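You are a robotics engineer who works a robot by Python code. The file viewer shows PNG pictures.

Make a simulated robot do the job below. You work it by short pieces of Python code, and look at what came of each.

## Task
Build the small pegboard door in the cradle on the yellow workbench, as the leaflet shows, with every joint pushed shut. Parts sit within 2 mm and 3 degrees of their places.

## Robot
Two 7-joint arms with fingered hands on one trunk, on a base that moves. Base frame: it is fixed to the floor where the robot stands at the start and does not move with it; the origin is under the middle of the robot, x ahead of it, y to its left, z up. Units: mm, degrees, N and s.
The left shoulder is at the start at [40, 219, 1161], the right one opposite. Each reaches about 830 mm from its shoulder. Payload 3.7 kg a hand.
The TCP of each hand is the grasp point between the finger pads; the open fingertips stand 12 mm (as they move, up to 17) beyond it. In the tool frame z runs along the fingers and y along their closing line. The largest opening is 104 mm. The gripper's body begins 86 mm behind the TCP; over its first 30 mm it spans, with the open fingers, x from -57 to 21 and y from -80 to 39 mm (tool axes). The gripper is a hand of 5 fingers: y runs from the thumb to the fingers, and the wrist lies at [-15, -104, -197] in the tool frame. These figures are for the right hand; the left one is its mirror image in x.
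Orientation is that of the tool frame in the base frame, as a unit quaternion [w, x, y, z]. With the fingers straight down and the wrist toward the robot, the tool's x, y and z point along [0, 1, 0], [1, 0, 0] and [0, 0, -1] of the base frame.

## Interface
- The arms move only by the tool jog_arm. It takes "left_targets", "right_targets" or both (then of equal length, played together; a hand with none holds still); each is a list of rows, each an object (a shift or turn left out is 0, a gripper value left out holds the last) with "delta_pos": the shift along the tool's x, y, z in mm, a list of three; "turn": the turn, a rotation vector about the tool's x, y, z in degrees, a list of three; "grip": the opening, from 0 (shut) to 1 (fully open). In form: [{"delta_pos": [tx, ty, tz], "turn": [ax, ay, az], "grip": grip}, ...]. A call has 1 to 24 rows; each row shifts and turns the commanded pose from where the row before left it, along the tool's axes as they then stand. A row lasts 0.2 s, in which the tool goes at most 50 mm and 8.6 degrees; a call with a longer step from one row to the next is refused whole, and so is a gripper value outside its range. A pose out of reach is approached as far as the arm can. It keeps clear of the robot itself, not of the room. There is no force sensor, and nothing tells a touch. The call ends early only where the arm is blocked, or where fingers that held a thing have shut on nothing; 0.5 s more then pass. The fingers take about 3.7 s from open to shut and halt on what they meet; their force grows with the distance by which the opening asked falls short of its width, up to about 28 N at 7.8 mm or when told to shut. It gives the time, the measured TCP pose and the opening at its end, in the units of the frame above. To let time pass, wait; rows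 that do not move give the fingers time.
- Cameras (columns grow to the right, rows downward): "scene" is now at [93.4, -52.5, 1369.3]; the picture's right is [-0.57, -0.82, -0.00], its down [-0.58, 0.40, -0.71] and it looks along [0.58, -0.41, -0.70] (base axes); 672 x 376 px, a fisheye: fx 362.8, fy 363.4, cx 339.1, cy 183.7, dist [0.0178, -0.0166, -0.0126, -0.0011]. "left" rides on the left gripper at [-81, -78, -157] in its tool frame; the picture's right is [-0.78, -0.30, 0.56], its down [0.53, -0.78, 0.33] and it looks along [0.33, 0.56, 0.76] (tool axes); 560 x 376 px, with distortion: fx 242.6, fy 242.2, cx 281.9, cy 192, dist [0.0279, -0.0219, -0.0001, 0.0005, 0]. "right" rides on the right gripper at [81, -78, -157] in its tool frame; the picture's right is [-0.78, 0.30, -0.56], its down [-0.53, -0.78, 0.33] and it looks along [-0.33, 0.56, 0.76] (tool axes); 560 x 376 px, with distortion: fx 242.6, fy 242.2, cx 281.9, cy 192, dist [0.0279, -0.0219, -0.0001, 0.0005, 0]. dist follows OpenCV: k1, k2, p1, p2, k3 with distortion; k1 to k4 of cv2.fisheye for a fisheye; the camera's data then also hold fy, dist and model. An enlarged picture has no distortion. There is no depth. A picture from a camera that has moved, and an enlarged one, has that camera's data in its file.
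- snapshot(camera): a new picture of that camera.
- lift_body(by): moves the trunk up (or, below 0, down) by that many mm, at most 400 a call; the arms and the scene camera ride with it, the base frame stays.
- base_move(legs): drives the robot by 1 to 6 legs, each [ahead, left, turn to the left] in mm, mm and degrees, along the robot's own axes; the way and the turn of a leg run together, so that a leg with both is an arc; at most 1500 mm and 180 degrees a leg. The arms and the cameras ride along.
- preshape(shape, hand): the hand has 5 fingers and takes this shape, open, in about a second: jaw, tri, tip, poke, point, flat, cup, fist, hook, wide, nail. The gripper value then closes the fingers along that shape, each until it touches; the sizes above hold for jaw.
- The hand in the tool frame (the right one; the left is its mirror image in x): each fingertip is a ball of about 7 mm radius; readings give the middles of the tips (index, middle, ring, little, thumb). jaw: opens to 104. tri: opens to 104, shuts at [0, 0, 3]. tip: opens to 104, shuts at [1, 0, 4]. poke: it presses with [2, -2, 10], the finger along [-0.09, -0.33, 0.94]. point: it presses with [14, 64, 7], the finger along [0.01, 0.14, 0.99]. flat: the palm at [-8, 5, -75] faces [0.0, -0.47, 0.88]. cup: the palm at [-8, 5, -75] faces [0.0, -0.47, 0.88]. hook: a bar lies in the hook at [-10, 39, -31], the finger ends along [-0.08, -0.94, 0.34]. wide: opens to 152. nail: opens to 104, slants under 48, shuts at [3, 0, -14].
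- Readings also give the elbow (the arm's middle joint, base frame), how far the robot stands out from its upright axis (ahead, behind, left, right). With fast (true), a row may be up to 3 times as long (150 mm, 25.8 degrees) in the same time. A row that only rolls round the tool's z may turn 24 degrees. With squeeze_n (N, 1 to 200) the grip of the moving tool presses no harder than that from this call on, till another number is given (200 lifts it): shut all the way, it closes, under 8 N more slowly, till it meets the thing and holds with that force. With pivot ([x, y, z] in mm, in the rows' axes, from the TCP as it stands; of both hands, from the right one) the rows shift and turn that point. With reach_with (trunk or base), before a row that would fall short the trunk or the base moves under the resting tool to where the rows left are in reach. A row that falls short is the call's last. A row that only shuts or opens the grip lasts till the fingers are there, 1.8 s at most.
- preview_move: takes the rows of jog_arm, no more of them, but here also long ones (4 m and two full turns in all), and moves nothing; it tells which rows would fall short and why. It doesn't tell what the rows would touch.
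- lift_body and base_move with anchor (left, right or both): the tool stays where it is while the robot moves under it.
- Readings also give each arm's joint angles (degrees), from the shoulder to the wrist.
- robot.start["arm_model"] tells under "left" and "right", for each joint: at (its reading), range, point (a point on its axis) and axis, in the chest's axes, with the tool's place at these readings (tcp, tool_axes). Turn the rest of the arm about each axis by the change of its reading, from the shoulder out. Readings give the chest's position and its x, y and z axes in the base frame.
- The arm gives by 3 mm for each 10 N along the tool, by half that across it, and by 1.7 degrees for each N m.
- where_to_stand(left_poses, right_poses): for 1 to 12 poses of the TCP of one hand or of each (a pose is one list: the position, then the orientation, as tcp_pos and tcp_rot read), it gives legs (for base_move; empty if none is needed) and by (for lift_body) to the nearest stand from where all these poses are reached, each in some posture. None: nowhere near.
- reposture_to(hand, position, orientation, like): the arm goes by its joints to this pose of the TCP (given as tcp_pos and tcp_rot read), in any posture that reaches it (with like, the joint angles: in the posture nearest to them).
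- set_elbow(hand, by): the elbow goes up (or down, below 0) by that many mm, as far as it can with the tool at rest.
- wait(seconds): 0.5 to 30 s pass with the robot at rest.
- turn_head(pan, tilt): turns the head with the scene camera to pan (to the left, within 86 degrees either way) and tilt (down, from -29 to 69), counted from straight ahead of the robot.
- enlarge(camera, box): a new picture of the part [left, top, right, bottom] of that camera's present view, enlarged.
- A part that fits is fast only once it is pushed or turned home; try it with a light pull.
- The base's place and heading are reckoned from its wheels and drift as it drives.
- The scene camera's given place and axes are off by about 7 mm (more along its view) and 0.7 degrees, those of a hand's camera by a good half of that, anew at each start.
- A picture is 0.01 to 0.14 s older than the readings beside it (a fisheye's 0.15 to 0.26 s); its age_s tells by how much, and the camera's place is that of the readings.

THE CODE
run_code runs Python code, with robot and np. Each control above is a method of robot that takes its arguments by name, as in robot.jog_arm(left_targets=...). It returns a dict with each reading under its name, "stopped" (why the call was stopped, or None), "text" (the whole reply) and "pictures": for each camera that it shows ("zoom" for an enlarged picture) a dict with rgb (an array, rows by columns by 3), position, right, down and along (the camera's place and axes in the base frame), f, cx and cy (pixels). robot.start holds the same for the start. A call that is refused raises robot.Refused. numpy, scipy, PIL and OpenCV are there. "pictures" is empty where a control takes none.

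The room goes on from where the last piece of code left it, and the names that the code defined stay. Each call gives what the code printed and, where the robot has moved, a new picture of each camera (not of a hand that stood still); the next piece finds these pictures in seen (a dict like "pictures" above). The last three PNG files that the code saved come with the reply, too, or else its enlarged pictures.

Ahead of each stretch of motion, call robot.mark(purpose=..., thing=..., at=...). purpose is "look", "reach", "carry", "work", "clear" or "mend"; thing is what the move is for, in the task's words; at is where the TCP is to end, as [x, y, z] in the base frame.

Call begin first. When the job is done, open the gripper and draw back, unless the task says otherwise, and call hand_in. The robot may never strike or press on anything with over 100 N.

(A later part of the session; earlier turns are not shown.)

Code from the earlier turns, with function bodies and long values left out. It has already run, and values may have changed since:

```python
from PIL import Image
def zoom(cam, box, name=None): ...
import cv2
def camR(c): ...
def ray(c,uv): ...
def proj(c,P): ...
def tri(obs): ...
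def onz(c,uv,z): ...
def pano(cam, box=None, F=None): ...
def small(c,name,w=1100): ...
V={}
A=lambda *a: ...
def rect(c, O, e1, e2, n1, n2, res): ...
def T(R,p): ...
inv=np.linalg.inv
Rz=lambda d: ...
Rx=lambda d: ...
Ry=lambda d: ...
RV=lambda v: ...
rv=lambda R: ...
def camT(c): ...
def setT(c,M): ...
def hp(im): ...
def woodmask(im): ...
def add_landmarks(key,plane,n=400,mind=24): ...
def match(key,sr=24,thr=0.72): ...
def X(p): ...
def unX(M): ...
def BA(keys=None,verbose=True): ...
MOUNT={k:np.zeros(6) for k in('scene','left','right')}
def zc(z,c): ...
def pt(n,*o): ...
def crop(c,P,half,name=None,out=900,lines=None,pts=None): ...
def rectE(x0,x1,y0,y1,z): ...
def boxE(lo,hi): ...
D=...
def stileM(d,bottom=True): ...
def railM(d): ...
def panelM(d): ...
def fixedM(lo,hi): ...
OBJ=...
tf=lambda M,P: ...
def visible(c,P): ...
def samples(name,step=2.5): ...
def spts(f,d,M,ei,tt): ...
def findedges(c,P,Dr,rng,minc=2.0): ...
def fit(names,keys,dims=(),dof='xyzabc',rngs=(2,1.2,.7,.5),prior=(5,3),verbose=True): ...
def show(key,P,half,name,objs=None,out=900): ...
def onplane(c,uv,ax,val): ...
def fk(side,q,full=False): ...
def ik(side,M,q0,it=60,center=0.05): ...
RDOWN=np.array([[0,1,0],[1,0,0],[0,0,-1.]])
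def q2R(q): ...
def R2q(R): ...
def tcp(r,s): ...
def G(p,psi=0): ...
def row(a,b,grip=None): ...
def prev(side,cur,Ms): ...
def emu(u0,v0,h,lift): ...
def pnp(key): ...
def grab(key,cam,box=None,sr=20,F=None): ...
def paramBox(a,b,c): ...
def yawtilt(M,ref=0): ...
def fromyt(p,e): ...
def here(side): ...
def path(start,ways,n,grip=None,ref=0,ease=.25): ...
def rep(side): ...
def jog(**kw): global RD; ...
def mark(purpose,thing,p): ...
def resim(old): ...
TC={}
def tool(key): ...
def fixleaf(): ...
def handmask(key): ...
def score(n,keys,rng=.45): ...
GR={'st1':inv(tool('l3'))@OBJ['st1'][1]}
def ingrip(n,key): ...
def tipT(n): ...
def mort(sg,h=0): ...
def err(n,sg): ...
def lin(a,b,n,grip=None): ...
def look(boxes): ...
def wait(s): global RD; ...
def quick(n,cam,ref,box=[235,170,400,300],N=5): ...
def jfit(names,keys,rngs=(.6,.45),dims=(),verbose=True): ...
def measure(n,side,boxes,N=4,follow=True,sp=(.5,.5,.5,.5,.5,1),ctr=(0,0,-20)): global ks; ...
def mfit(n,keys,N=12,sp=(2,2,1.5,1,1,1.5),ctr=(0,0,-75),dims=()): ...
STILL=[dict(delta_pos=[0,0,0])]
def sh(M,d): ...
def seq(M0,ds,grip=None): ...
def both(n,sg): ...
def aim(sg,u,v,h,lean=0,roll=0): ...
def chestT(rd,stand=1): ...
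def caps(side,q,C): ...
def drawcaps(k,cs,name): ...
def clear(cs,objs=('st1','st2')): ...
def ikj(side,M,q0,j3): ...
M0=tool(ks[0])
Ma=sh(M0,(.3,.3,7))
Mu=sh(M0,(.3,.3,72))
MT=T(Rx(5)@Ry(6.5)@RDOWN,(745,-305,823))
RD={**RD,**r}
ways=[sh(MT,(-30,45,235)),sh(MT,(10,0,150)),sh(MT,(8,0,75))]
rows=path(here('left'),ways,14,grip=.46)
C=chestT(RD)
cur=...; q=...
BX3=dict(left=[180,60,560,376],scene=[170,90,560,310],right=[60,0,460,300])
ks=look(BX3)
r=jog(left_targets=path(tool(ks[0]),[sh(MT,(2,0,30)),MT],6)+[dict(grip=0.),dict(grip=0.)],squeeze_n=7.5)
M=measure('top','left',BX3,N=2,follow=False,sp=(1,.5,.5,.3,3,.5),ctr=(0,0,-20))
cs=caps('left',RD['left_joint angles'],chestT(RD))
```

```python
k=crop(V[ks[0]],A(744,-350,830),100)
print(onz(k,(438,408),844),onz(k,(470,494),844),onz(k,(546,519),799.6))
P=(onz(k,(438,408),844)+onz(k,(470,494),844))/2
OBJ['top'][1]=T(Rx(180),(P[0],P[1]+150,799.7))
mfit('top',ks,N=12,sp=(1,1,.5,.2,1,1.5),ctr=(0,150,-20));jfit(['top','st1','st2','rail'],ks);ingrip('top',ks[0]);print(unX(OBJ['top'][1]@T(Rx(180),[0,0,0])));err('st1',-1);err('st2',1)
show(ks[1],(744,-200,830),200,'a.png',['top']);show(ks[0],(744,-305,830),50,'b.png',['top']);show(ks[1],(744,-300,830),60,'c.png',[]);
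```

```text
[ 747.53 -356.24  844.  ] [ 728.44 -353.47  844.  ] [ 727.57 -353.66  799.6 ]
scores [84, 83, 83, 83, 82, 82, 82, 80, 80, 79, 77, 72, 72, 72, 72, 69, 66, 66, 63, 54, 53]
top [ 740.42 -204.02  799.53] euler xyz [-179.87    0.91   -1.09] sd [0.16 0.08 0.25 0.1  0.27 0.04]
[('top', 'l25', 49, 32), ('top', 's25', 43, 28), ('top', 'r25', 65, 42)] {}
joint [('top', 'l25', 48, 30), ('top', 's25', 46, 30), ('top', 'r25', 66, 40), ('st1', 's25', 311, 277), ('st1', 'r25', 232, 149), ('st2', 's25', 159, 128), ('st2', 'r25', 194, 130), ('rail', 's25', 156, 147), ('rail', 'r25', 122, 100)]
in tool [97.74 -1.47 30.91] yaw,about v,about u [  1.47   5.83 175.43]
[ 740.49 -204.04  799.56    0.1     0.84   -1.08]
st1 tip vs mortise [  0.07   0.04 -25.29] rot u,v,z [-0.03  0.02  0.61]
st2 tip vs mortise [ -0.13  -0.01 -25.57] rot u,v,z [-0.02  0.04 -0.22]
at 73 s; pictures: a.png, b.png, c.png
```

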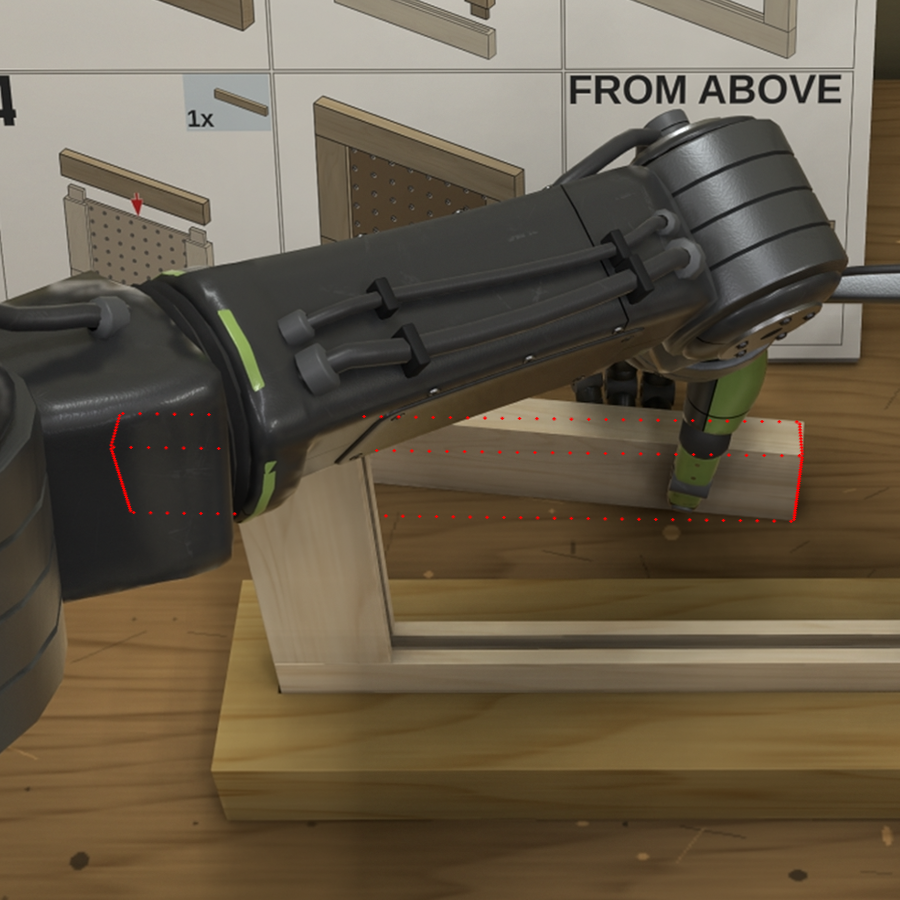

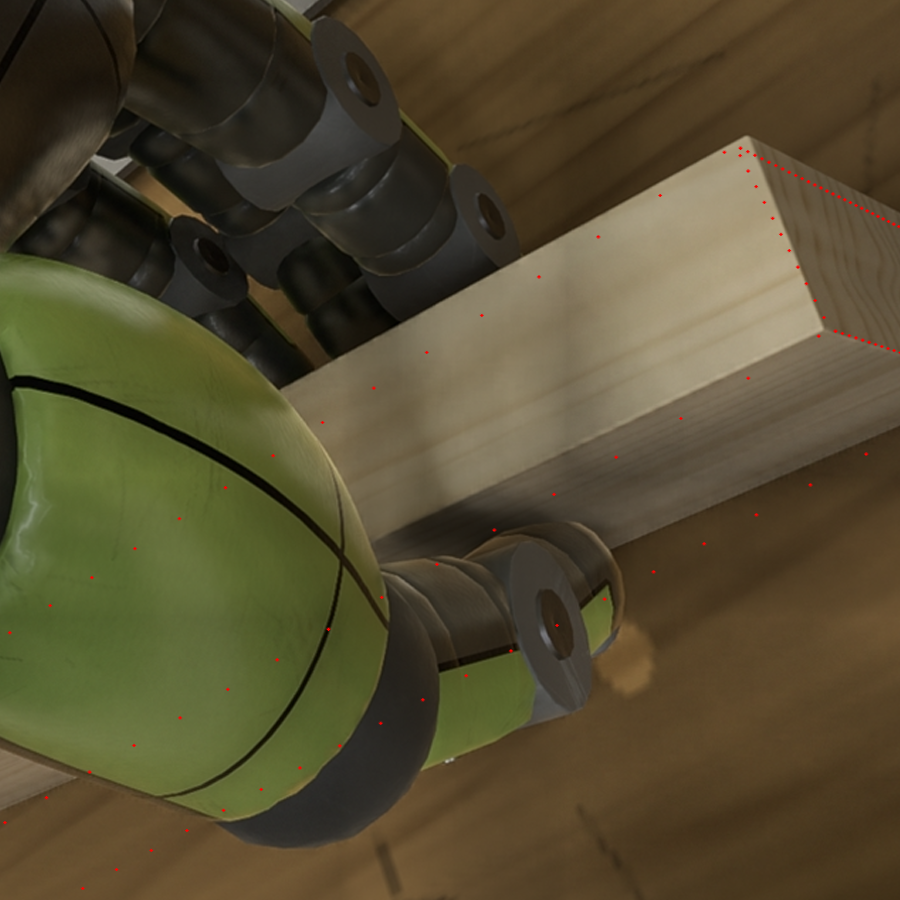

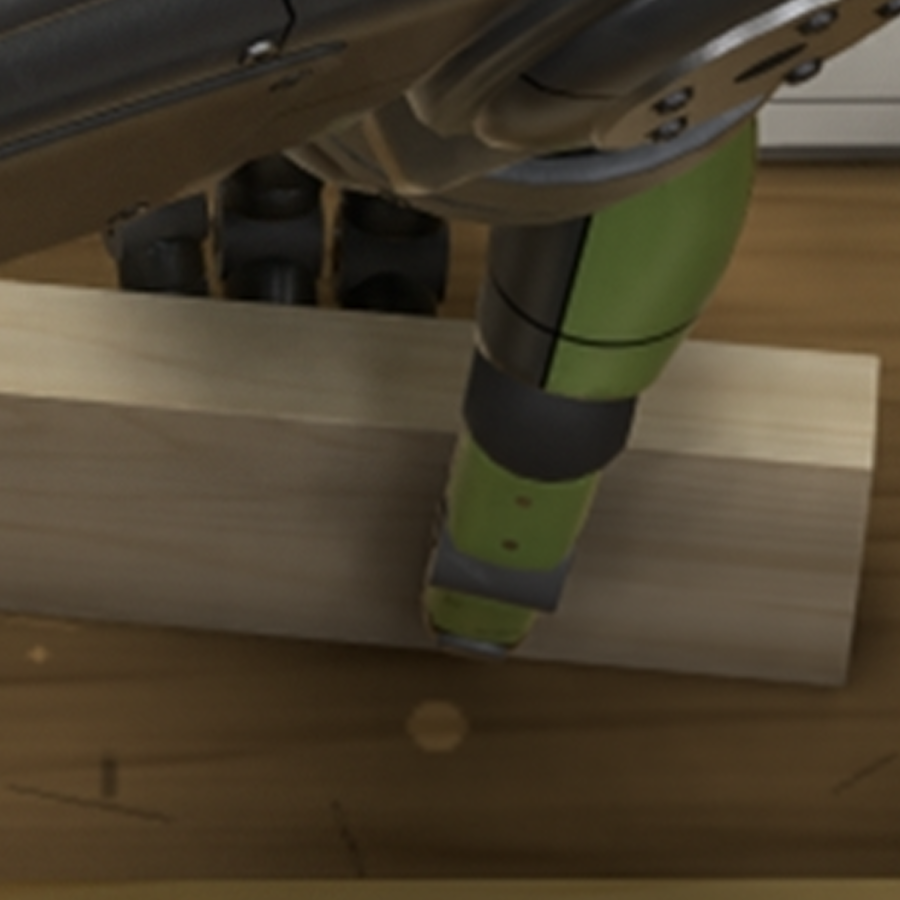

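```python
OBJ['top'][1]=T(Rz(-6.5),(P[0],P[1],799.7))@T(Rx(180),(0,150,0))
mfit('top',ks,N=6,sp=(.7,.7,.3,.2,1,.7),ctr=(0,150,-20));jfit(['top'],ks);ingrip('top',ks[0]);TT=OBJ['top'][1]@T(Rx(180),[0,0,0]);print(unX(TT))
show(ks[1],(744,-200,830),200,'a.png',['top'])
C=chestT(RD)
for be,al,off in[(6.5,20,14),(6.5,24,14),(6.5,28,14),(10,20,14),(10,24,14),(10,28,14),(3,28,14),(3,32,14),(0,32,14)]:
    M=TT@T(Ry(be)@Rx(al)@RDOWN,(1,-off,24))
    for j3 in(-80,-95,-115):
        q,e=ikj('left',inv(C)@M,RD['left_joint angles'],j3);cs=caps('left',q,C);print((be,al,off),q.round(),round(e),cs['fore'][1].round(),clear(cs,('st1','st2','rail','cradle')))
```

```text
scores [180, 180, 180, 180, 180, 180, 180, 180, 180, 180, 180, 180, 180, 151, 116]
top [ 755.26 -206.02  799.89] euler xyz [-179.95    0.86   -6.79] sd [0.11 0.09 0.23 0.1  0.19 0.06]
[('top', 'l25', 81, 73), ('top', 's25', 85, 79), ('top', 'r25', 71, 51)] {}
joint [('top', 'l25', 81, 64), ('top', 's25', 87, 78), ('top', 'r25', 74, 45), ('rail', 's25', 156, 147), ('rail', 'r25', 122, 100)]
in tool [95.93 13.2  28.9 ] yaw,about v,about u [  7.19   5.75 175.36]
[ 755.29 -206.03  799.93    0.12    0.71   -6.78]
(6.5, 20, 14) [ 66.   0. -80.  49.  30. -72.  42.] 0 [ 465.  -60. 1079.] [(('fore', 'st2'), -16), (('cam', 'st1'), 36), (('j6', 'st2'), 44)]
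(6.5, 20, 14) [ 72.   0. -95.  49.  43. -67.  48.] 0 [ 477.  -58. 1108.] [(('fore', 'st2'), -13), (('cam', 'st1'), 36), (('j6', 'st2'), 43)]
(6.5, 20, 14) [  81.   -2. -115.   49.   60.  -60.   55.] 0 [ 486.  -69. 1146.] [(('fore', 'st2'), -2), (('cam', 'st1'), 36), (('j6', 'st2'), 42)]
(6.5, 24, 14) [ 65.  -2. -80.  47.  27. -73.  41.] 0 [ 464.  -73. 1078.] [(('fore', 'st2'), -7), (('cam', 'st1'), 28), (('brk', 'st1'), 39)]
(6.5, 24, 14) [ 71.  -2. -95.  47.  40. -70.  47.] 0 [ 475.  -72. 1105.] [(('fore', 'st2'), -5), (('cam', 'st1'), 28), (('brk', 'st1'), 39)]
(6.5, 24, 14) [  80.   -4. -115.   47.   58.  -63.   53.] 0 [ 484.  -82. 1142.] [(('fore', 'st2'), 4), (('cam', 'st1'), 28), (('brk', 'st1'), 39)]
(6.5, 28, 14) [ 65.  -5. -80.  44.  24. -75.  40.] 0 [ 461.  -87. 1076.] [(('fore', 'st2'), 3), (('cam', 'st1'), 21), (('brk', 'st1'), 32)]
(6.5, 28, 14) [ 71.  -5. -95.  44.  38. -71.  45.] 0 [ 472.  -86. 1102.] [(('fore', 'st2'), 3), (('cam', 'st1'), 21), (('brk', 'st1'), 32)]
(6.5, 28, 14) [  78.   -7. -115.   44.   56.  -65.   52.] 0 [ 480.  -95. 1136.] [(('fore', 'st2'), 10), (('cam', 'st1'), 21), (('brk', 'st1'), 32)]
(10, 20, 14) [ 67.  -2. -80.  44.  35. -72.  38.] 0 [ 468.  -73. 1086.] [(('fore', 'st2'), -14), (('cam', 'st1'), 40), (('brk', 'st1'), 51)]
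(10, 20, 14) [ 73.  -2. -95.  44.  48. -67.  43.] 0 [ 477.  -72. 1111.] [(('fore', 'st2'), -9), (('cam', 'st1'), 40), (('j6', 'st2'), 51)]
(10, 20, 14) [  80.   -4. -115.   44.   66.  -60.   48.] 0 [ 485.  -81. 1145.] [(('fore', 'st2'), 2), (('cam', 'st1'), 40), (('j6', 'st2'), 50)]
(10, 24, 14) [ 67.  -5. -80.  41.  31. -73.  37.] 0 [ 465.  -86. 1085.] [(('fore', 'st2'), -5), (('cam', 'st1'), 33), (('brk', 'st1'), 44)]
(10, 24, 14) [ 72.  -4. -95.  41.  45. -69.  42.] 0 [ 474.  -85. 1109.] [(('fore', 'st2'), -2), (('cam', 'st1'), 33), (('brk', 'st1'), 44)]
(10, 24, 14) [  79.   -6. -115.   41.   63.  -63.   47.] 0 [ 482.  -94. 1140.] [(('fore', 'st2'), 7), (('cam', 'st1'), 33), (('brk', 'st1'), 44)]
(10, 28, 14) [ 66.  -7. -80.  38.  28. -74.  35.] 0 [ 463. -101. 1085.] [(('fore', 'st2'), 5), (('cam', 'st1'), 25), (('brk', 'st1'), 36)]
(10, 28, 14) [ 71.  -7. -95.  38.  42. -71.  40.] 0 [ 471. -100. 1106.] [(('fore', 'st2'), 6), (('cam', 'st1'), 25), (('brk', 'st1'), 36)]
(10, 28, 14) [  78.   -9. -115.   38.   61.  -65.   45.] 0 [ 478. -108. 1135.] [(('fore', 'st2'), 13), (('cam', 'st1'), 25), (('brk', 'st1'), 36)]
(3, 28, 14) [ 63.  -3. -80.  49.  20. -75.  43.] 0 [ 459.  -76. 1069.] [(('fore', 'st2'), 3), (('cam', 'st1'), 16), (('brk', 'st1'), 27)]
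(3, 28, 14) [ 70.  -2. -95.  49.  33. -72.  50.] 0 [ 472.  -75. 1097.] [(('fore', 'st2'), 3), (('cam', 'st1'), 16), (('brk', 'st1'), 27)]
(3, 28, 14) [  78.   -5. -115.   49.   51.  -66.   58.] 0 [ 482.  -85. 1136.] [(('fore', 'st2'), 8), (('cam', 'st1'), 16), (('brk', 'st1'), 27)]
(3, 32, 14) [ 63.  -5. -80.  45.  17. -76.  42.] 0 [ 456.  -90. 1067.] [(('cam', 'st1'), 10), (('fore', 'st2'), 11), (('brk', 'st1'), 21)]
(3, 32, 14) [ 69.  -5. -95.  45.  30. -74.  48.] 0 [ 468.  -89. 1094.] [(('cam', 'st1'), 10), (('fore', 'st2'), 12), (('brk', 'st1'), 21)]
(3, 32, 14) [  77.   -7. -115.   45.   49.  -68.   55.] 0 [ 478.  -99. 1129.] [(('cam', 'st1'), 10), (('fore', 'st2'), 16), (('brk', 'st1'), 21)]
(0, 32, 14) [ 62.  -4. -80.  49.  13. -77.  45.] 0 [ 454.  -82. 1061.] [(('cam', 'st1'), 7), (('fore', 'st2'), 11), (('brk', 'st1'), 18)]
(0, 32, 14) [ 68.  -4. -95.  49.  27. -74.  52.] 0 [ 468.  -81. 1089.] [(('cam', 'st1'), 7), (('fore', 'st2'), 11), (('brk', 'st1'), 18)]
(0, 32, 14) [  77.   -6. -115.   49.   44.  -69.   60.] 0 [ 479.  -92. 1128.] [(('cam', 'st1'), 7), (('fore', 'st2'), 16), (('brk', 'st1'), 18)]
at 73 s; pictures: a.png
```

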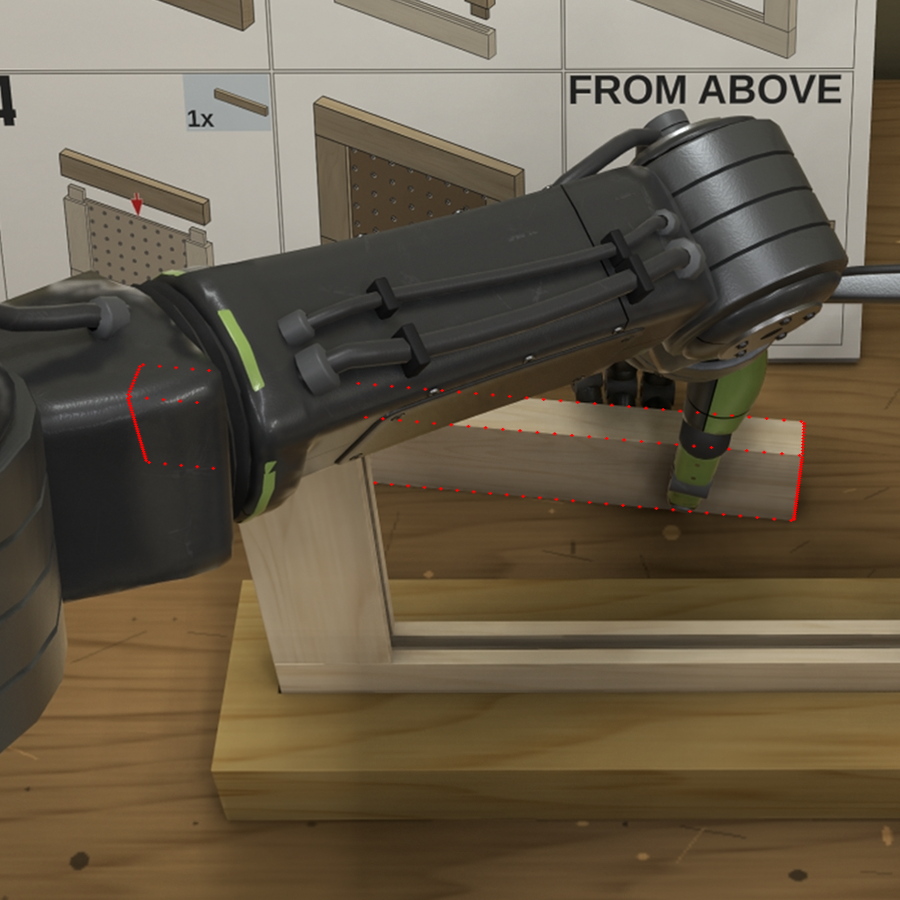

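```python
M0=tool(ks[0]);pv=tf(M0,A(-3,0,3.8));print(pv)
def dragpose(t): return T(np.eye(3),pv+t*A(1,-82,1.5))@T(Rz(2.5*t)@RV(M0[:3,1]*-20*t),[0,0,0])@T(np.eye(3),-pv)@M0
q=RD['left_joint angles']
for t in np.linspace(0,1,6):
    M=dragpose(t);o=[]
    for j3 in(-80,-100): q,e=ikj('left',inv(C)@M,q,j3);o.append(clear(caps('left',q,C),('st1','st2','rail','cradle')))
    print(M[:3,3].round(),q.round(),tf(M,RD['left_fingertips'])[:,2].min().round(1)-7,o)
ts=[.04,.14,.29,.46,.63,.79,.92,1.];rows=[];cur=M0
for t in ts: rows.append(row(cur,dragpose(t)));cur=dragpose(t)
print(robot.preview_move(left_targets=rows)['text'])
```

```text
[ 744.8  -306.79  818.03]
[ 745. -304.  822.] [  74.   -7. -100.   43.   54.  -60.   63.] 808.1 [[(('fore', 'st2'), 17), (('cam', 'st1'), 21), (('brk', 'st1'), 32)], [(('cam', 'st1'), 21), (('fore', 'st2'), 21), (('brk', 'st1'), 32)]]
[ 745. -320.  822.] [  74.   -8. -100.   42.   56.  -57.   65.] 808.7 [[(('fore', 'st2'), 20), (('cam', 'st1'), 22), (('brk', 'st1'), 33)], [(('cam', 'st1'), 22), (('fore', 'st2'), 23), (('brk', 'st1'), 33)]]
[ 746. -336.  822.] [  74.   -8. -100.   41.   57.  -55.   67.] 808.1 [[(('fore', 'st2'), 22), (('cam', 'st1'), 23), (('j6', 'st1'), 33)], [(('cam', 'st1'), 23), (('fore', 'st2'), 25), (('brk', 'st1'), 34)]]
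[ 746. -353.  822.] [  73.   -9. -100.   40.   58.  -52.   68.] 807.5 [[(('cam', 'st1'), 24), (('fore', 'st2'), 25), (('j6', 'st1'), 29)], [(('cam', 'st1'), 24), (('fore', 'st2'), 27), (('j6', 'st1'), 31)]]
[ 746. -369.  822.] [  73.  -10. -100.   39.   59.  -49.   70.] 806.6 [[(('j6', 'st1'), 25), (('cam', 'st1'), 25), (('fore', 'st2'), 28)], [(('cam', 'st1'), 25), (('j6', 'st1'), 26), (('fore', 'st2'), 30)]]
[ 746. -385.  822.] [  72.  -11. -100.   37.   60.  -45.   72.] 804.7 [[(('j6', 'st1'), 20), (('cam', 'st1'), 26), (('fore', 'st2'), 32)], [(('j6', 'st1'), 22), (('cam', 'st1'), 26), (('fore', 'st2'), 32)]]
every row is in reach
left fingertips at the last pose, as now bent (base frame): [[635.0, -575.0, 818.0], [650.0, -561.0, 813.0], [652.0, -544.0, 812.0], [650.0, -525.0, 821.0], [606.0, -563.0, 821.0]]
at 73 s; pictures: scene
```

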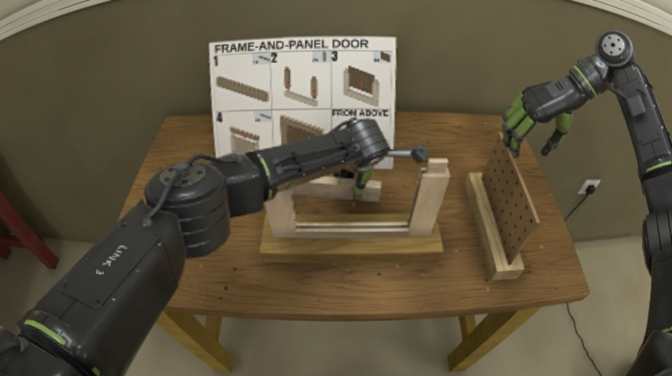

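```python
mark('mend','top rail, slid back to where its middle can be gripped',dragpose(1)[:3,3])
r=jog(left_targets=rows+STILL);print(r['left_fingertips'])
ks=look(BX3);print(tool(ks[0])[:3,3],yawtilt(tool(ks[0])))
OBJ['top'][1]=sh(OBJ['top'][1],(0,-82,0))
k1=show(ks[1],(744,-300,830),200,'a.png',['top']);k0=show(ks[0],(744,-400,830),100,'b.png',['top'])
```

```text
t 75.9 stopped None chest [66.9, -295.3, 1207.1] ["left joints allow a turn about the tool's z of"]
left [ 744.96 -386.7   822.51] [  4.48   5.21 -15.39] gap 21.4 q [67.4, -10.0, -85.9, 39.3, 47.2, -50.2, 69.3] elbow [ 461. -114. 1088.]
[[-7.5, 13.4, 3.8], [10.6, 24.6, 3.8], [27.3, 20.0, -0.9], [42.7, 16.5, -11.2], [0.4, -18.0, 2.7]]
l26 {'bench': 31, 'leaf': 1} (32, 0.062) shift vs reading [-0.08 -0.14  0.04  0.1  -0.01 -0.07]
s26 {'bench': 249, 'leaf': 46} (295, 0.093) shift vs reading [ 0.21  0.34  0.21  0.   -0.    0.  ]
r26 {'bench': 235, 'leaf': 52} (287, 0.046) shift vs reading [ 0.92  1.47  1.25  0.01 -0.03  0.11]
[ 745.33 -386.53  822.99] [  4.48   5.14 -15.36]
at 76 s; pictures: scene, left, a.png, b.png
```

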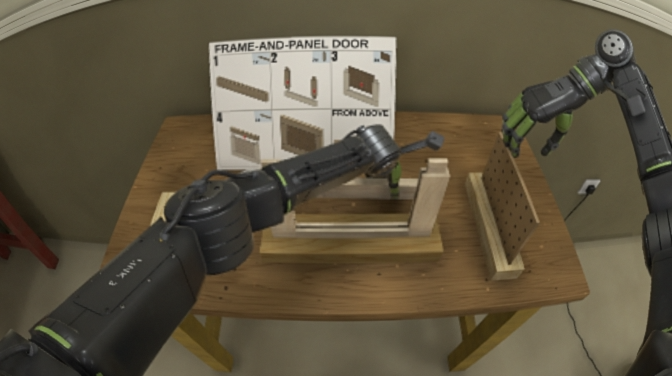

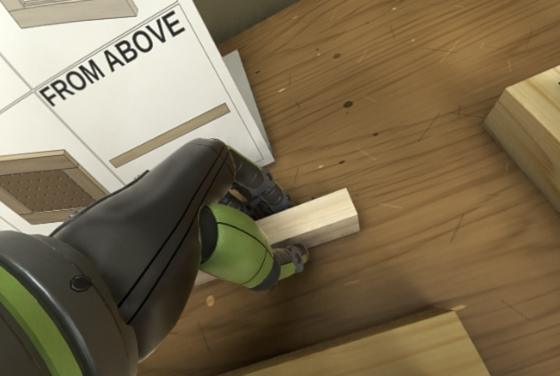

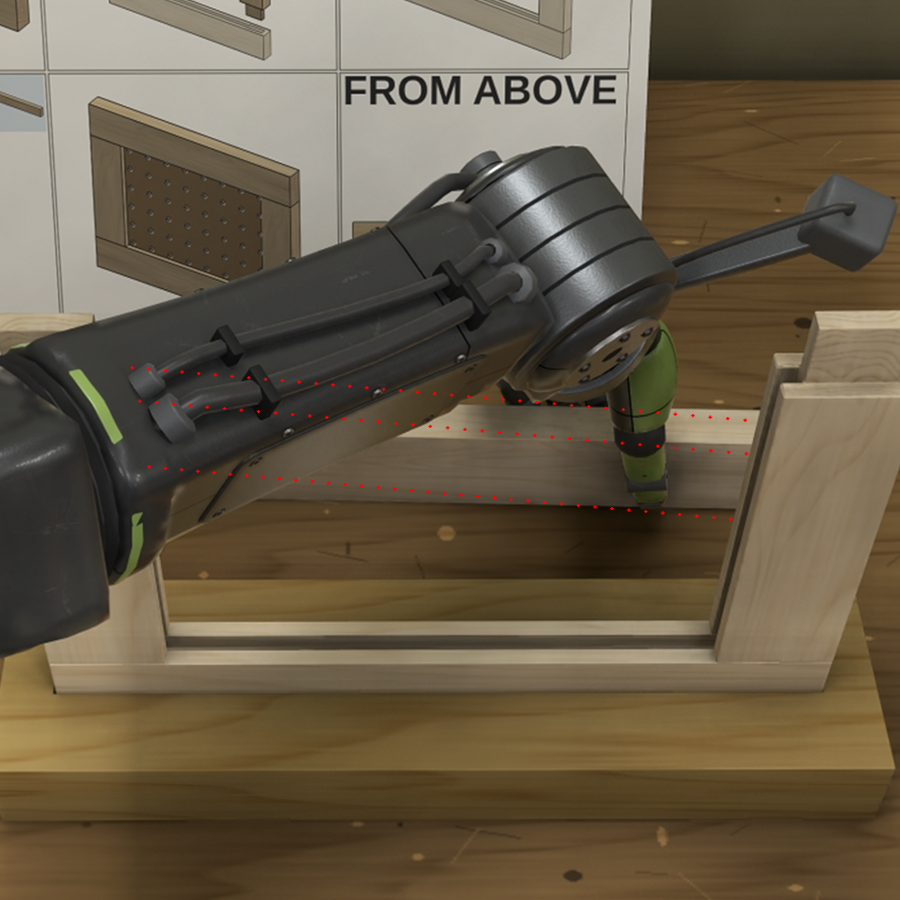

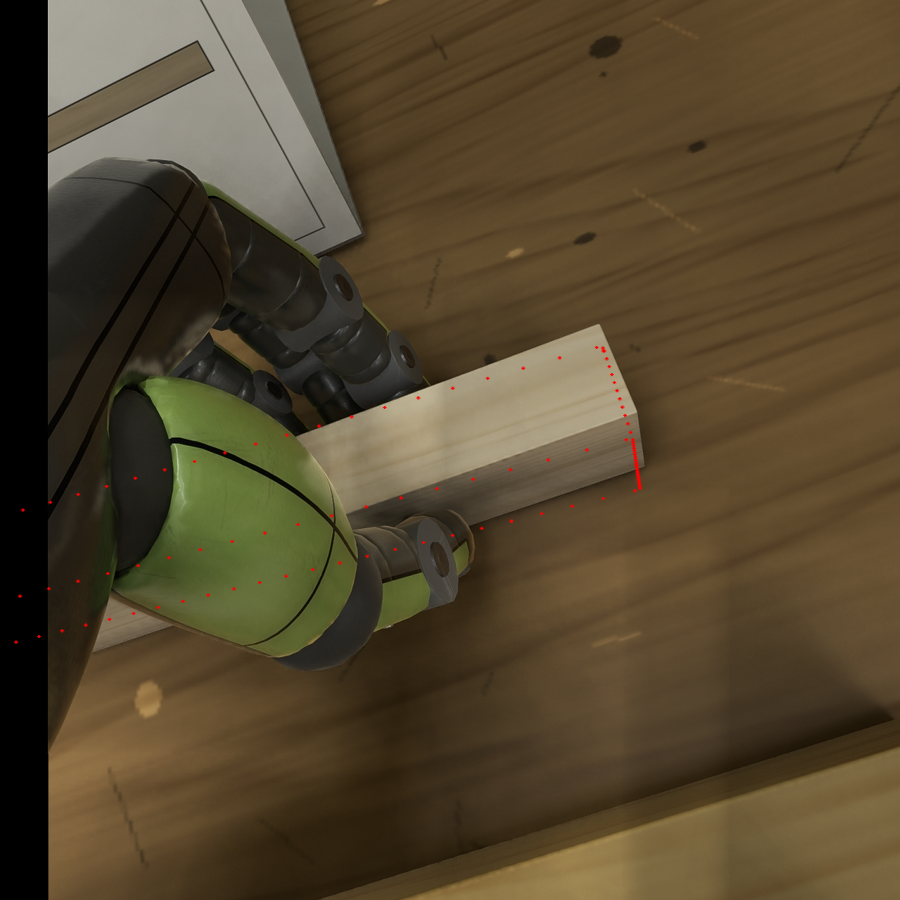

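```python
P=(onz(k0,(599,324),845.5)+onz(k0,(637,412),845.5))/2;print(P)
OBJ['top'][1]=T(Rz(-1.8),(P[0],P[1],801))@T(Rx(180),(0,150,0))
mfit('top',ks,N=9,sp=(.7,.7,.7,.3,1,.7),ctr=(0,150,-20));jfit(['top'],ks);ingrip('top',ks[0]);TT=OBJ['top'][1]@T(Rx(180),[0,0,0]);print(unX(TT))
TT=T(Rz(rv(TT)[2]),(TT[0,3],TT[1,3],799.7))
MT=TT@T(Rx(6)@Ry(5)@RDOWN,(1,-11,22.5));M0=tool(ks[0]);q=RD['left_joint angles'];C=chestT(RD)
rows=path(M0,[MT],7);cur=M0
for rw in rows:
    cur=cur@T(RV(rw['turn']),rw['delta_pos']);q,e=ikj('left',inv(C)@cur,q,-82);print(cur[:3,3].round(),tf(inv(TT)@cur,[(0,-31,2),(-6,31,4),(28,31,0),(42,33,-11)])[:,0],clear(caps('left',q,C)))
show(ks[1],(744,-300,830),200,'a.png',['top']);
```

```text
[ 742.08 -439.08  845.5 ]
scores [134, 134, 134, 134, 134, 134, 134, 134, 134, 134, 134, 134, 134, 133, 106, 74, 73, 62]
top [ 747.3  -289.34  801.93] euler xyz [179.64  -0.12  -2.11] sd [0.14 0.09 0.23 0.13 0.14 0.07]
[('top', 'l26', 49, 48), ('top', 's26', 58, 54), ('top', 'r26', 74, 46)] {}
joint [('top', 'l26', 50, 49), ('top', 's26', 58, 47), ('top', 'r26', 80, 37), ('rail', 's26', 156, 146), ('rail', 'r26', 121, 102)]
in tool [98.89  9.35 -5.44] yaw,about v,about u [   5.16    6.22 -165.37]
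[ 747.31 -289.33  801.9    -0.37   -0.07   -2.12]
max step 14.7 3.75
[ 745. -380.  823.] [-29.35  32.57  29.3   30.69] [(('j6', 'st1'), 20), (('cam', 'st1'), 24), (('fore', 'st2'), 32)]
[ 746. -365.  823.] [-29.51  32.41  29.79  31.46] [(('cam', 'st1'), 22), (('j6', 'st1'), 24), (('fore', 'st2'), 28)]
[ 746. -351.  823.] [-29.65  32.23  30.27  32.23] [(('cam', 'st1'), 20), (('fore', 'st2'), 25), (('j6', 'st1'), 29)]
[ 747. -336.  823.] [-29.78  32.04  30.75  33.  ] [(('cam', 'st1'), 19), (('fore', 'st2'), 22), (('brk', 'st1'), 30)]
[ 747. -321.  822.] [-29.9   31.84  31.22  33.75] [(('cam', 'st1'), 17), (('fore', 'st2'), 19), (('brk', 'st1'), 28)]
[ 748. -307.  822.] [-30.01  31.63  31.68  34.51] [(('cam', 'st1'), 16), (('fore', 'st2'), 16), (('brk', 'st1'), 27)]
[ 748. -300.  822.] [-30.06  31.53  31.88  34.83] [(('fore', 'st2'), 15), (('cam', 'st1'), 15), (('brk', 'st1'), 26)]
at 76 s; pictures: a.png
```

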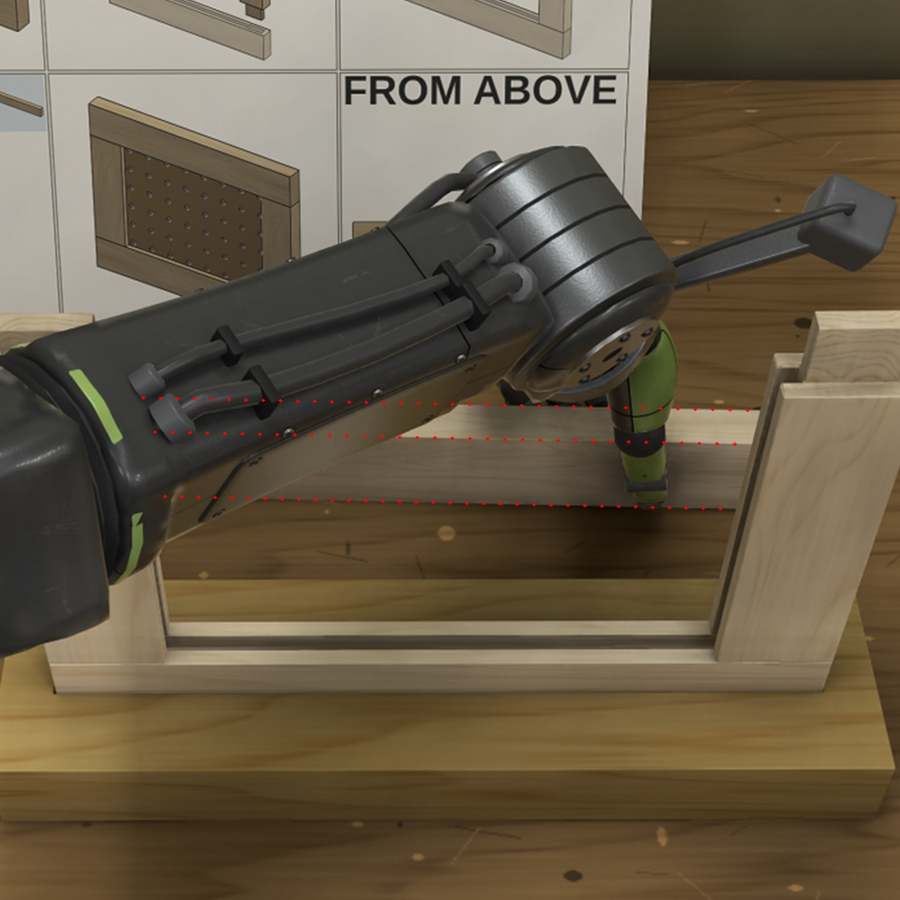

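```python
MT=TT@T(Rx(6)@Ry(6)@RDOWN,(1,-11,22.5))
mark('mend','grip the top rail anew at its middle',MT[:3,3])
r=jog(left_targets=[dict(grip=.42)]+path(M0,[MT],7)+STILL);print(r['left_fingertips'])
OBJ['top'][1]=TT@T(Rx(180),[0,0,0])
M=measure('top','left',BX3,N=0,follow=False);print(unX(inv(MT)@M),clear(caps('left',RD['left_joint angles'],chestT(RD))))
print(tf(inv(OBJ['top'][1]@T(Rx(180),[0,0,0]))@M,RD['left_fingertips']))
show(ks[0],(744,-350,830),100,'a.png',['top']);
```

```text
max step 14.7 3.75
t 78.5 stopped None chest [66.9, -295.0, 1206.7] ["left joints allow a turn about the tool's z of"]
left [ 747.76 -299.    822.92] [-2.25  5.79  6.  ] gap 43.5 q [71.5, -5.2, -93.1, 44.9, 47.1, -62.1, 59.1] elbow [ 471.  -91. 1107.]
[[-5.8, 28.9, 3.7], [11.1, 29.1, 4.4], [28.2, 28.4, 0.0], [42.5, 30.6, -12.0], [0.2, -30.6, 2.3]]
l27 {'bench': 16, 'leaf': 0} (16, 0.119) shift vs reading [-0.99  0.94 -1.25  0.07 -0.1  -0.04]
s27 {'bench': 254, 'leaf': 37} (291, 0.117) shift vs reading [-0.02  0.16  0.17 -0.01  0.01 -0.  ]
r27 {'bench': 243, 'leaf': 49} (292, 0.049) shift vs reading [ 0.91  1.41  1.26  0.   -0.03  0.11]
scores [262, 262, 262, 262, 262, 262, 262, 262, 262]
top [ 747.65 -288.93  799.66] euler xyz [-179.98   -0.09   -2.11] sd [0.05 0.07 0.09 0.05 0.08 0.02]
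[('top', 'l27', 106, 106), ('top', 's27', 90, 87), ('top', 'r27', 98, 86)] {}
joint [('top', 'l27', 106, 105), ('top', 's27', 90, 87), ('top', 'r27', 103, 87), ('rail', 's27', 154, 146), ('rail', 'r27', 121, 100)]
in tool [ 7.54  1.76 23.82] yaw,about v,about u [  0.37   5.97 174.21]
[ 1.44 -0.06 -0.31 -0.   -0.23  0.26] [(('fore', 'st2'), 14), (('cam', 'st1'), 17), (('brk', 'st1'), 28)]
[[ 29.04 -15.12  15.74]
 [ 29.23   1.77  16.73]
 [ 29.06  18.34  22.87]
 [ 32.56  31.38  35.95]
 [-29.97  -9.67  23.92]]
at 79 s; pictures: scene, left, a.png
```

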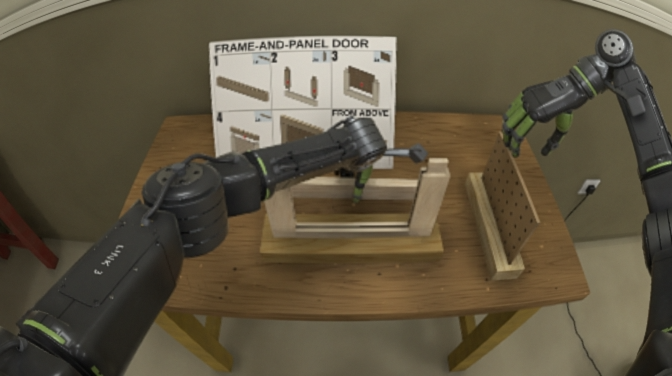

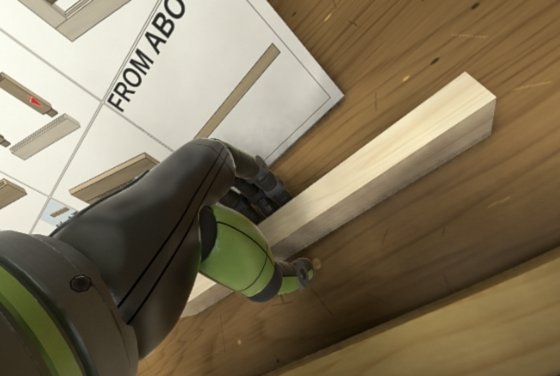

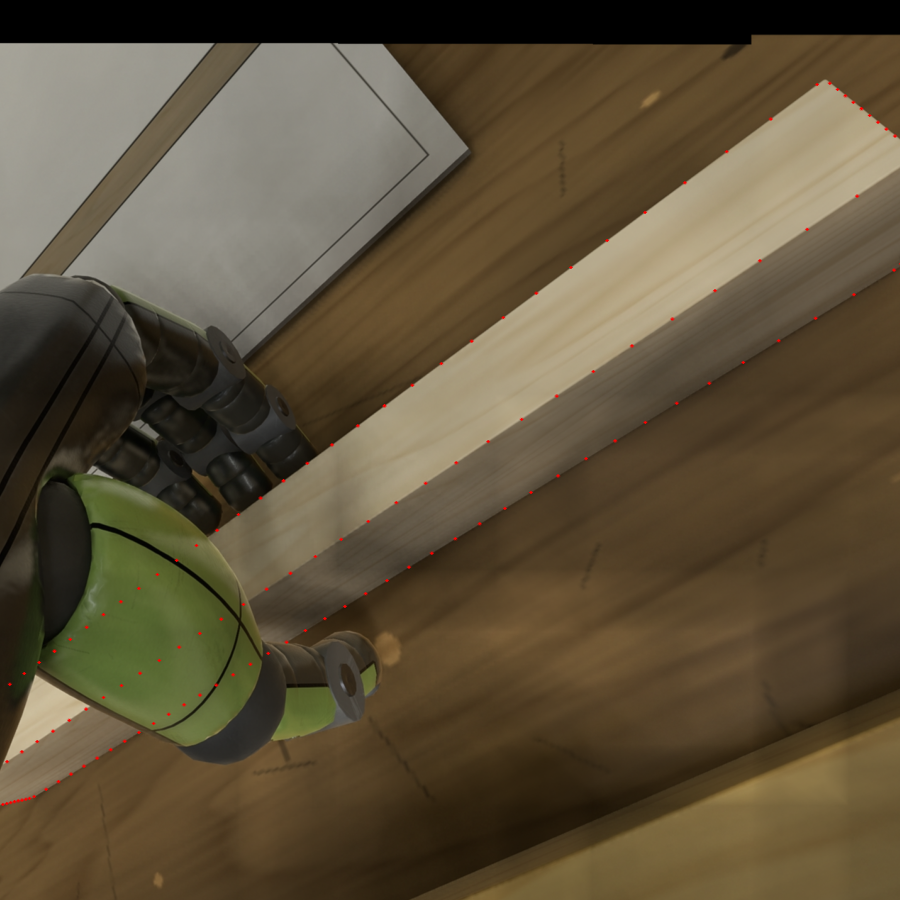

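```python
r=jog(left_targets=[dict(grip=0.),dict(grip=0.)]+STILL,squeeze_n=10);print(r['left_fingertips'])
M=measure('top','left',BX3,N=6,follow=False,sp=(1,1,.5,.3,3,1))
print(tf(inv(OBJ['top'][1]@T(Rx(180),[0,0,0]))@M,RD['left_fingertips']))
show(ks[0],(744,-350,830),100,'a.png',['top']);
```

```text
t 80.9 stopped None chest [66.8, -295.1, 1206.7] ["left joints allow a turn about the tool's z of"]
left [ 747.72 -300.45  822.32] [-2.41  5.78  6.01] gap 13.2 q [71.5, -5.2, -93.1, 44.8, 47.2, -62.0, 59.1] elbow [ 472.  -90. 1107.]
[[-6.2, 13.0, 4.2], [11.1, 14.3, 3.8], [28.7, 14.5, -0.2], [42.4, 11.3, -11.5], [0.6, -16.8, 3.0]]
l28 {'bench': 21, 'leaf': 0} (21, 0.122) shift vs reading [-1.13  0.79 -1.26  0.03 -0.06 -0.01]
s28 {'bench': 257, 'leaf': 36} (293, 0.116) shift vs reading [ 0.11  0.25  0.2  -0.    0.    0.01]
r28 {'bench': 253, 'leaf': 49} (302, 0.048) shift vs reading [ 0.82  1.55  1.24  0.   -0.03  0.11]
scores [262, 261, 261, 261, 261, 261, 261, 261, 261, 261, 143, 103, 100, 79, 67]
top [ 746.66 -288.83  799.66] euler xyz [180.    -0.05  -0.93] sd [0.05 0.07 0.09 0.05 0.08 0.02]
[('top', 'l28', 107, 107), ('top', 's28', 92, 90), ('top', 'r28', 98, 81)] {}
joint [('top', 'l28', 108, 106), ('top', 's28', 92, 89), ('top', 'r28', 103, 75), ('rail', 's28', 156, 148), ('rail', 'r28', 121, 100)]
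in tool [ 8.34  0.83 24.21] yaw,about v,about u [ -0.86   6.01 174.25]
[[ 13.79 -16.68  17.07]
 [ 15.56   0.47  19.06]
 [ 16.61  17.57  24.75]
 [ 14.94  30.09  37.63]
 [-15.55  -9.59  22.06]]
at 81 s; pictures: scene, left, a.png
```

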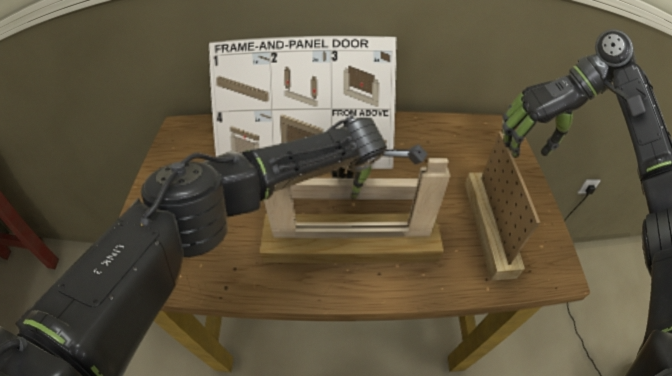

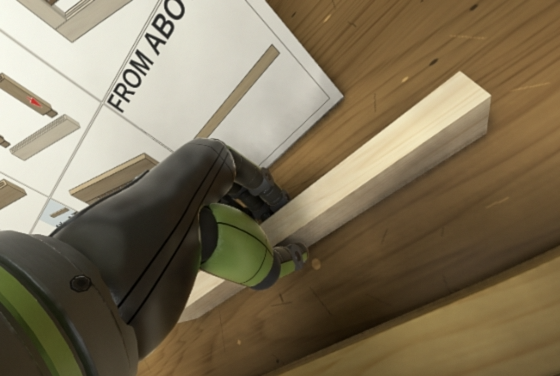

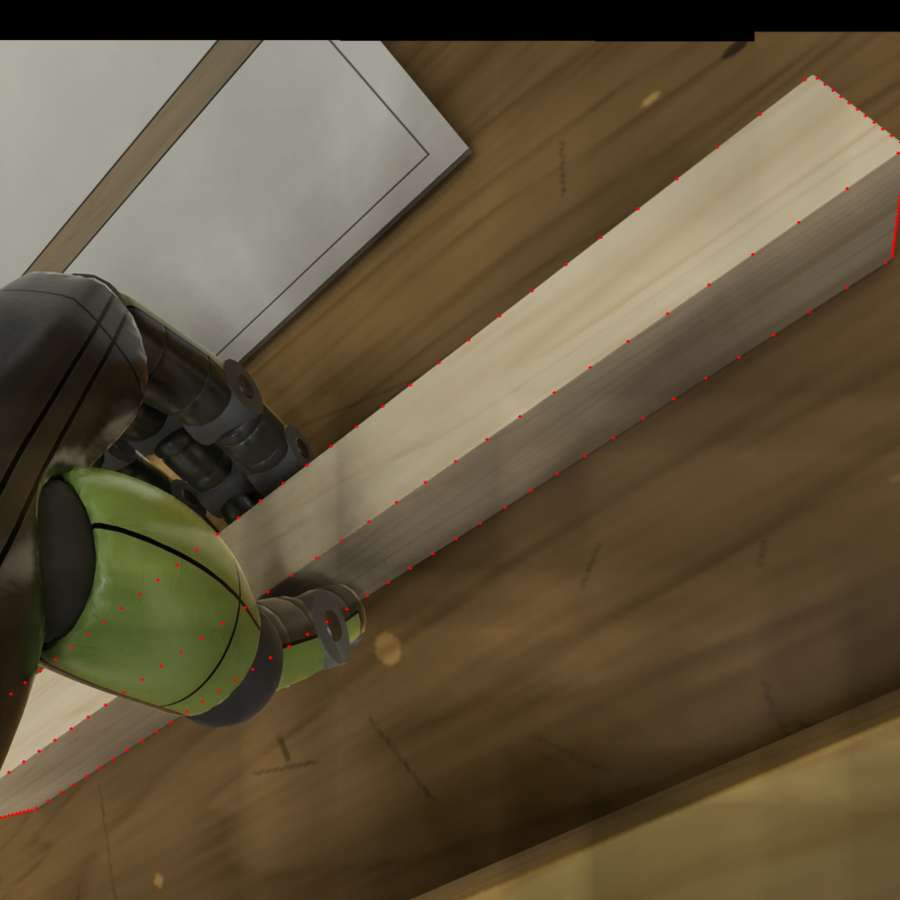

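```python
base=seen['left']
def simview(side,M,base,pts,name):
    c=dict(base);setT(c,M@TC[side]@X(MOUNT[side]));o=cv2.resize(base['rgb'],None,fx=2,fy=2);print('cam',c['position'])
    P=np.array(pts);P=P[((P-c['position'])@c['along'])>.45*np.linalg.norm(P-c['position'],axis=1)]
    for q in proj(c,P): cv2.circle(o,(int(q[0]*2),int(q[1]*2)),1,(255,0,0),-1)
    Image.fromarray(o).save(name)
def wire(n,M=None):
    ei,tt=samples(n);return list(spts(OBJ[n][0],D,OBJ[n][1] if M is None else M,ei,tt)[0])
pts=wire('st1')+wire('st2')+wire('rail')+wire('panel',T(np.eye(3),(623,-291,1010+164)))
cands=[T(Rz(-50)@Rx(6)@RDOWN,(680,-10,1120)),T(Rz(-65)@Ry(-8)@Rx(3)@RDOWN,(680,-20,1130))]
for M,n in zip(cands,'ab'):
    simview('left',M,base,pts,n+'.png');print(tf(M@GR['top'],[(0,150,0),(0,-150,0)]))
    print(prev('left',tool(ks[0]),[sh(tool(ks[0]),(8,0,240)),M])['text'].split('\n')[0])
```

```text
cam [ 557.68   -9.56 1267.09]
[[ 575.37 -101.79 1096.37]
 [ 802.29   94.44 1097.23]]
every row is in reach
cam [ 560.45   33.84 1269.31]
[[ 555.17  -84.06 1114.27]
 [ 825.71   44.69 1098.95]]
every row is in reach
at 81 s; pictures: scene, a.png, b.png
```

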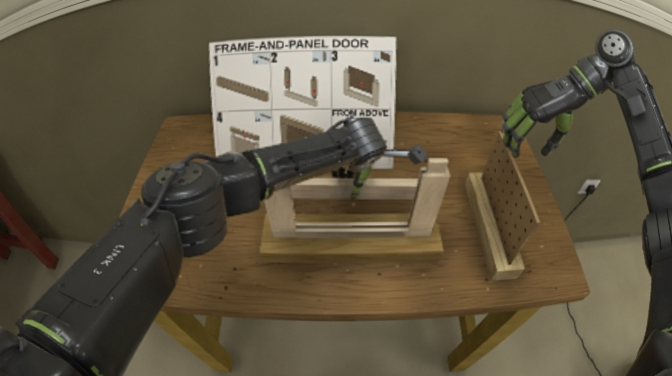

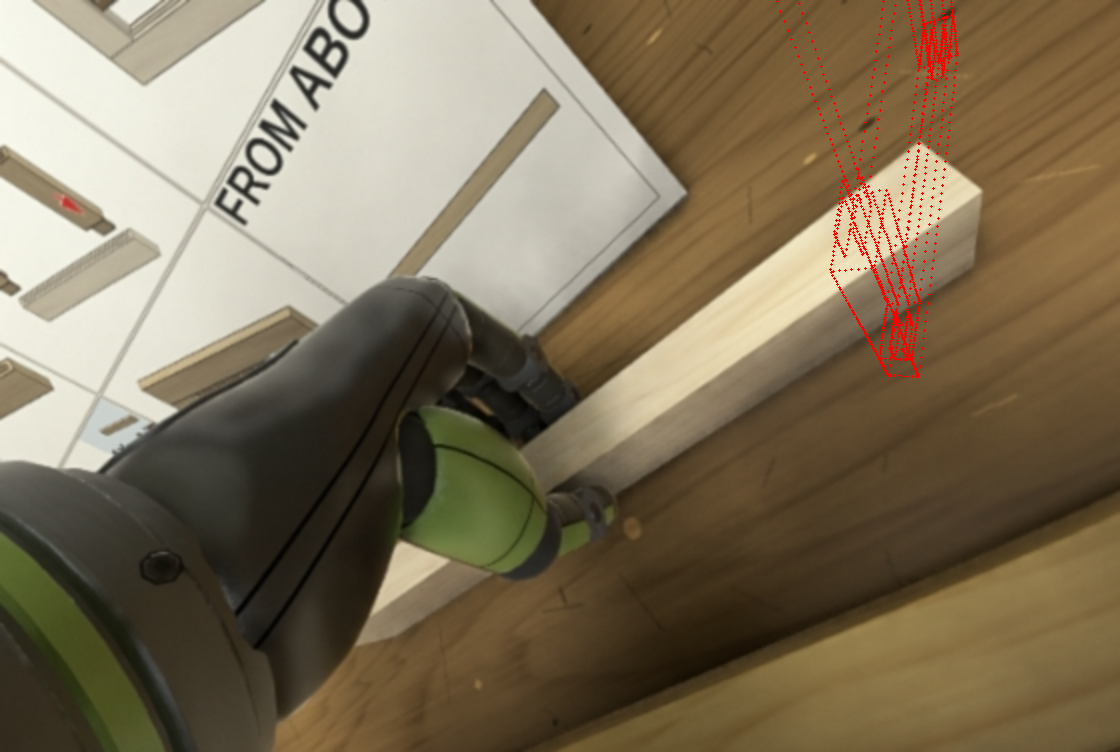

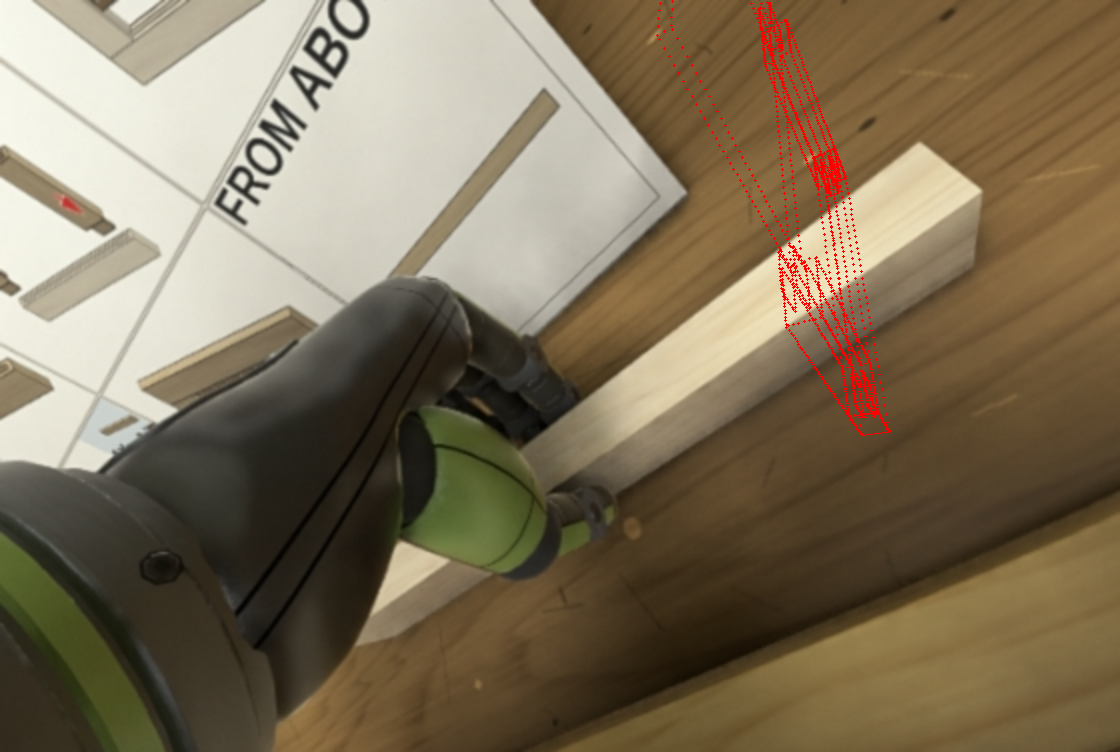

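```python
cands=[T(Rz(-62)@Ry(-6)@Rx(5)@RDOWN,(685,30,1095)),T(Rz(-72)@Ry(-8)@Rx(5)@RDOWN,(680,0,1085))]
for M,n in zip(cands,'ab'):
    simview('left',M,base,pts,n+'.png');print(tf(M@GR['top'],[(0,150,0),(0,-150,0)]))
    print(prev('left',tool(ks[0]),[sh(tool(ks[0]),(8,0,240)),M])['text'].split('\n')[0])
```

```text
cam [ 560.63   70.42 1234.63]
[[ 564.26  -40.16 1074.24]
 [ 827.21  104.16 1069.42]]
every row is in reach
cam [ 563.05   65.98 1221.26]
[[ 549.13  -48.81 1064.43]
 [ 833.21   47.49 1059.48]]
every row is in reach
at 81 s; pictures: scene, a.png, b.png
```

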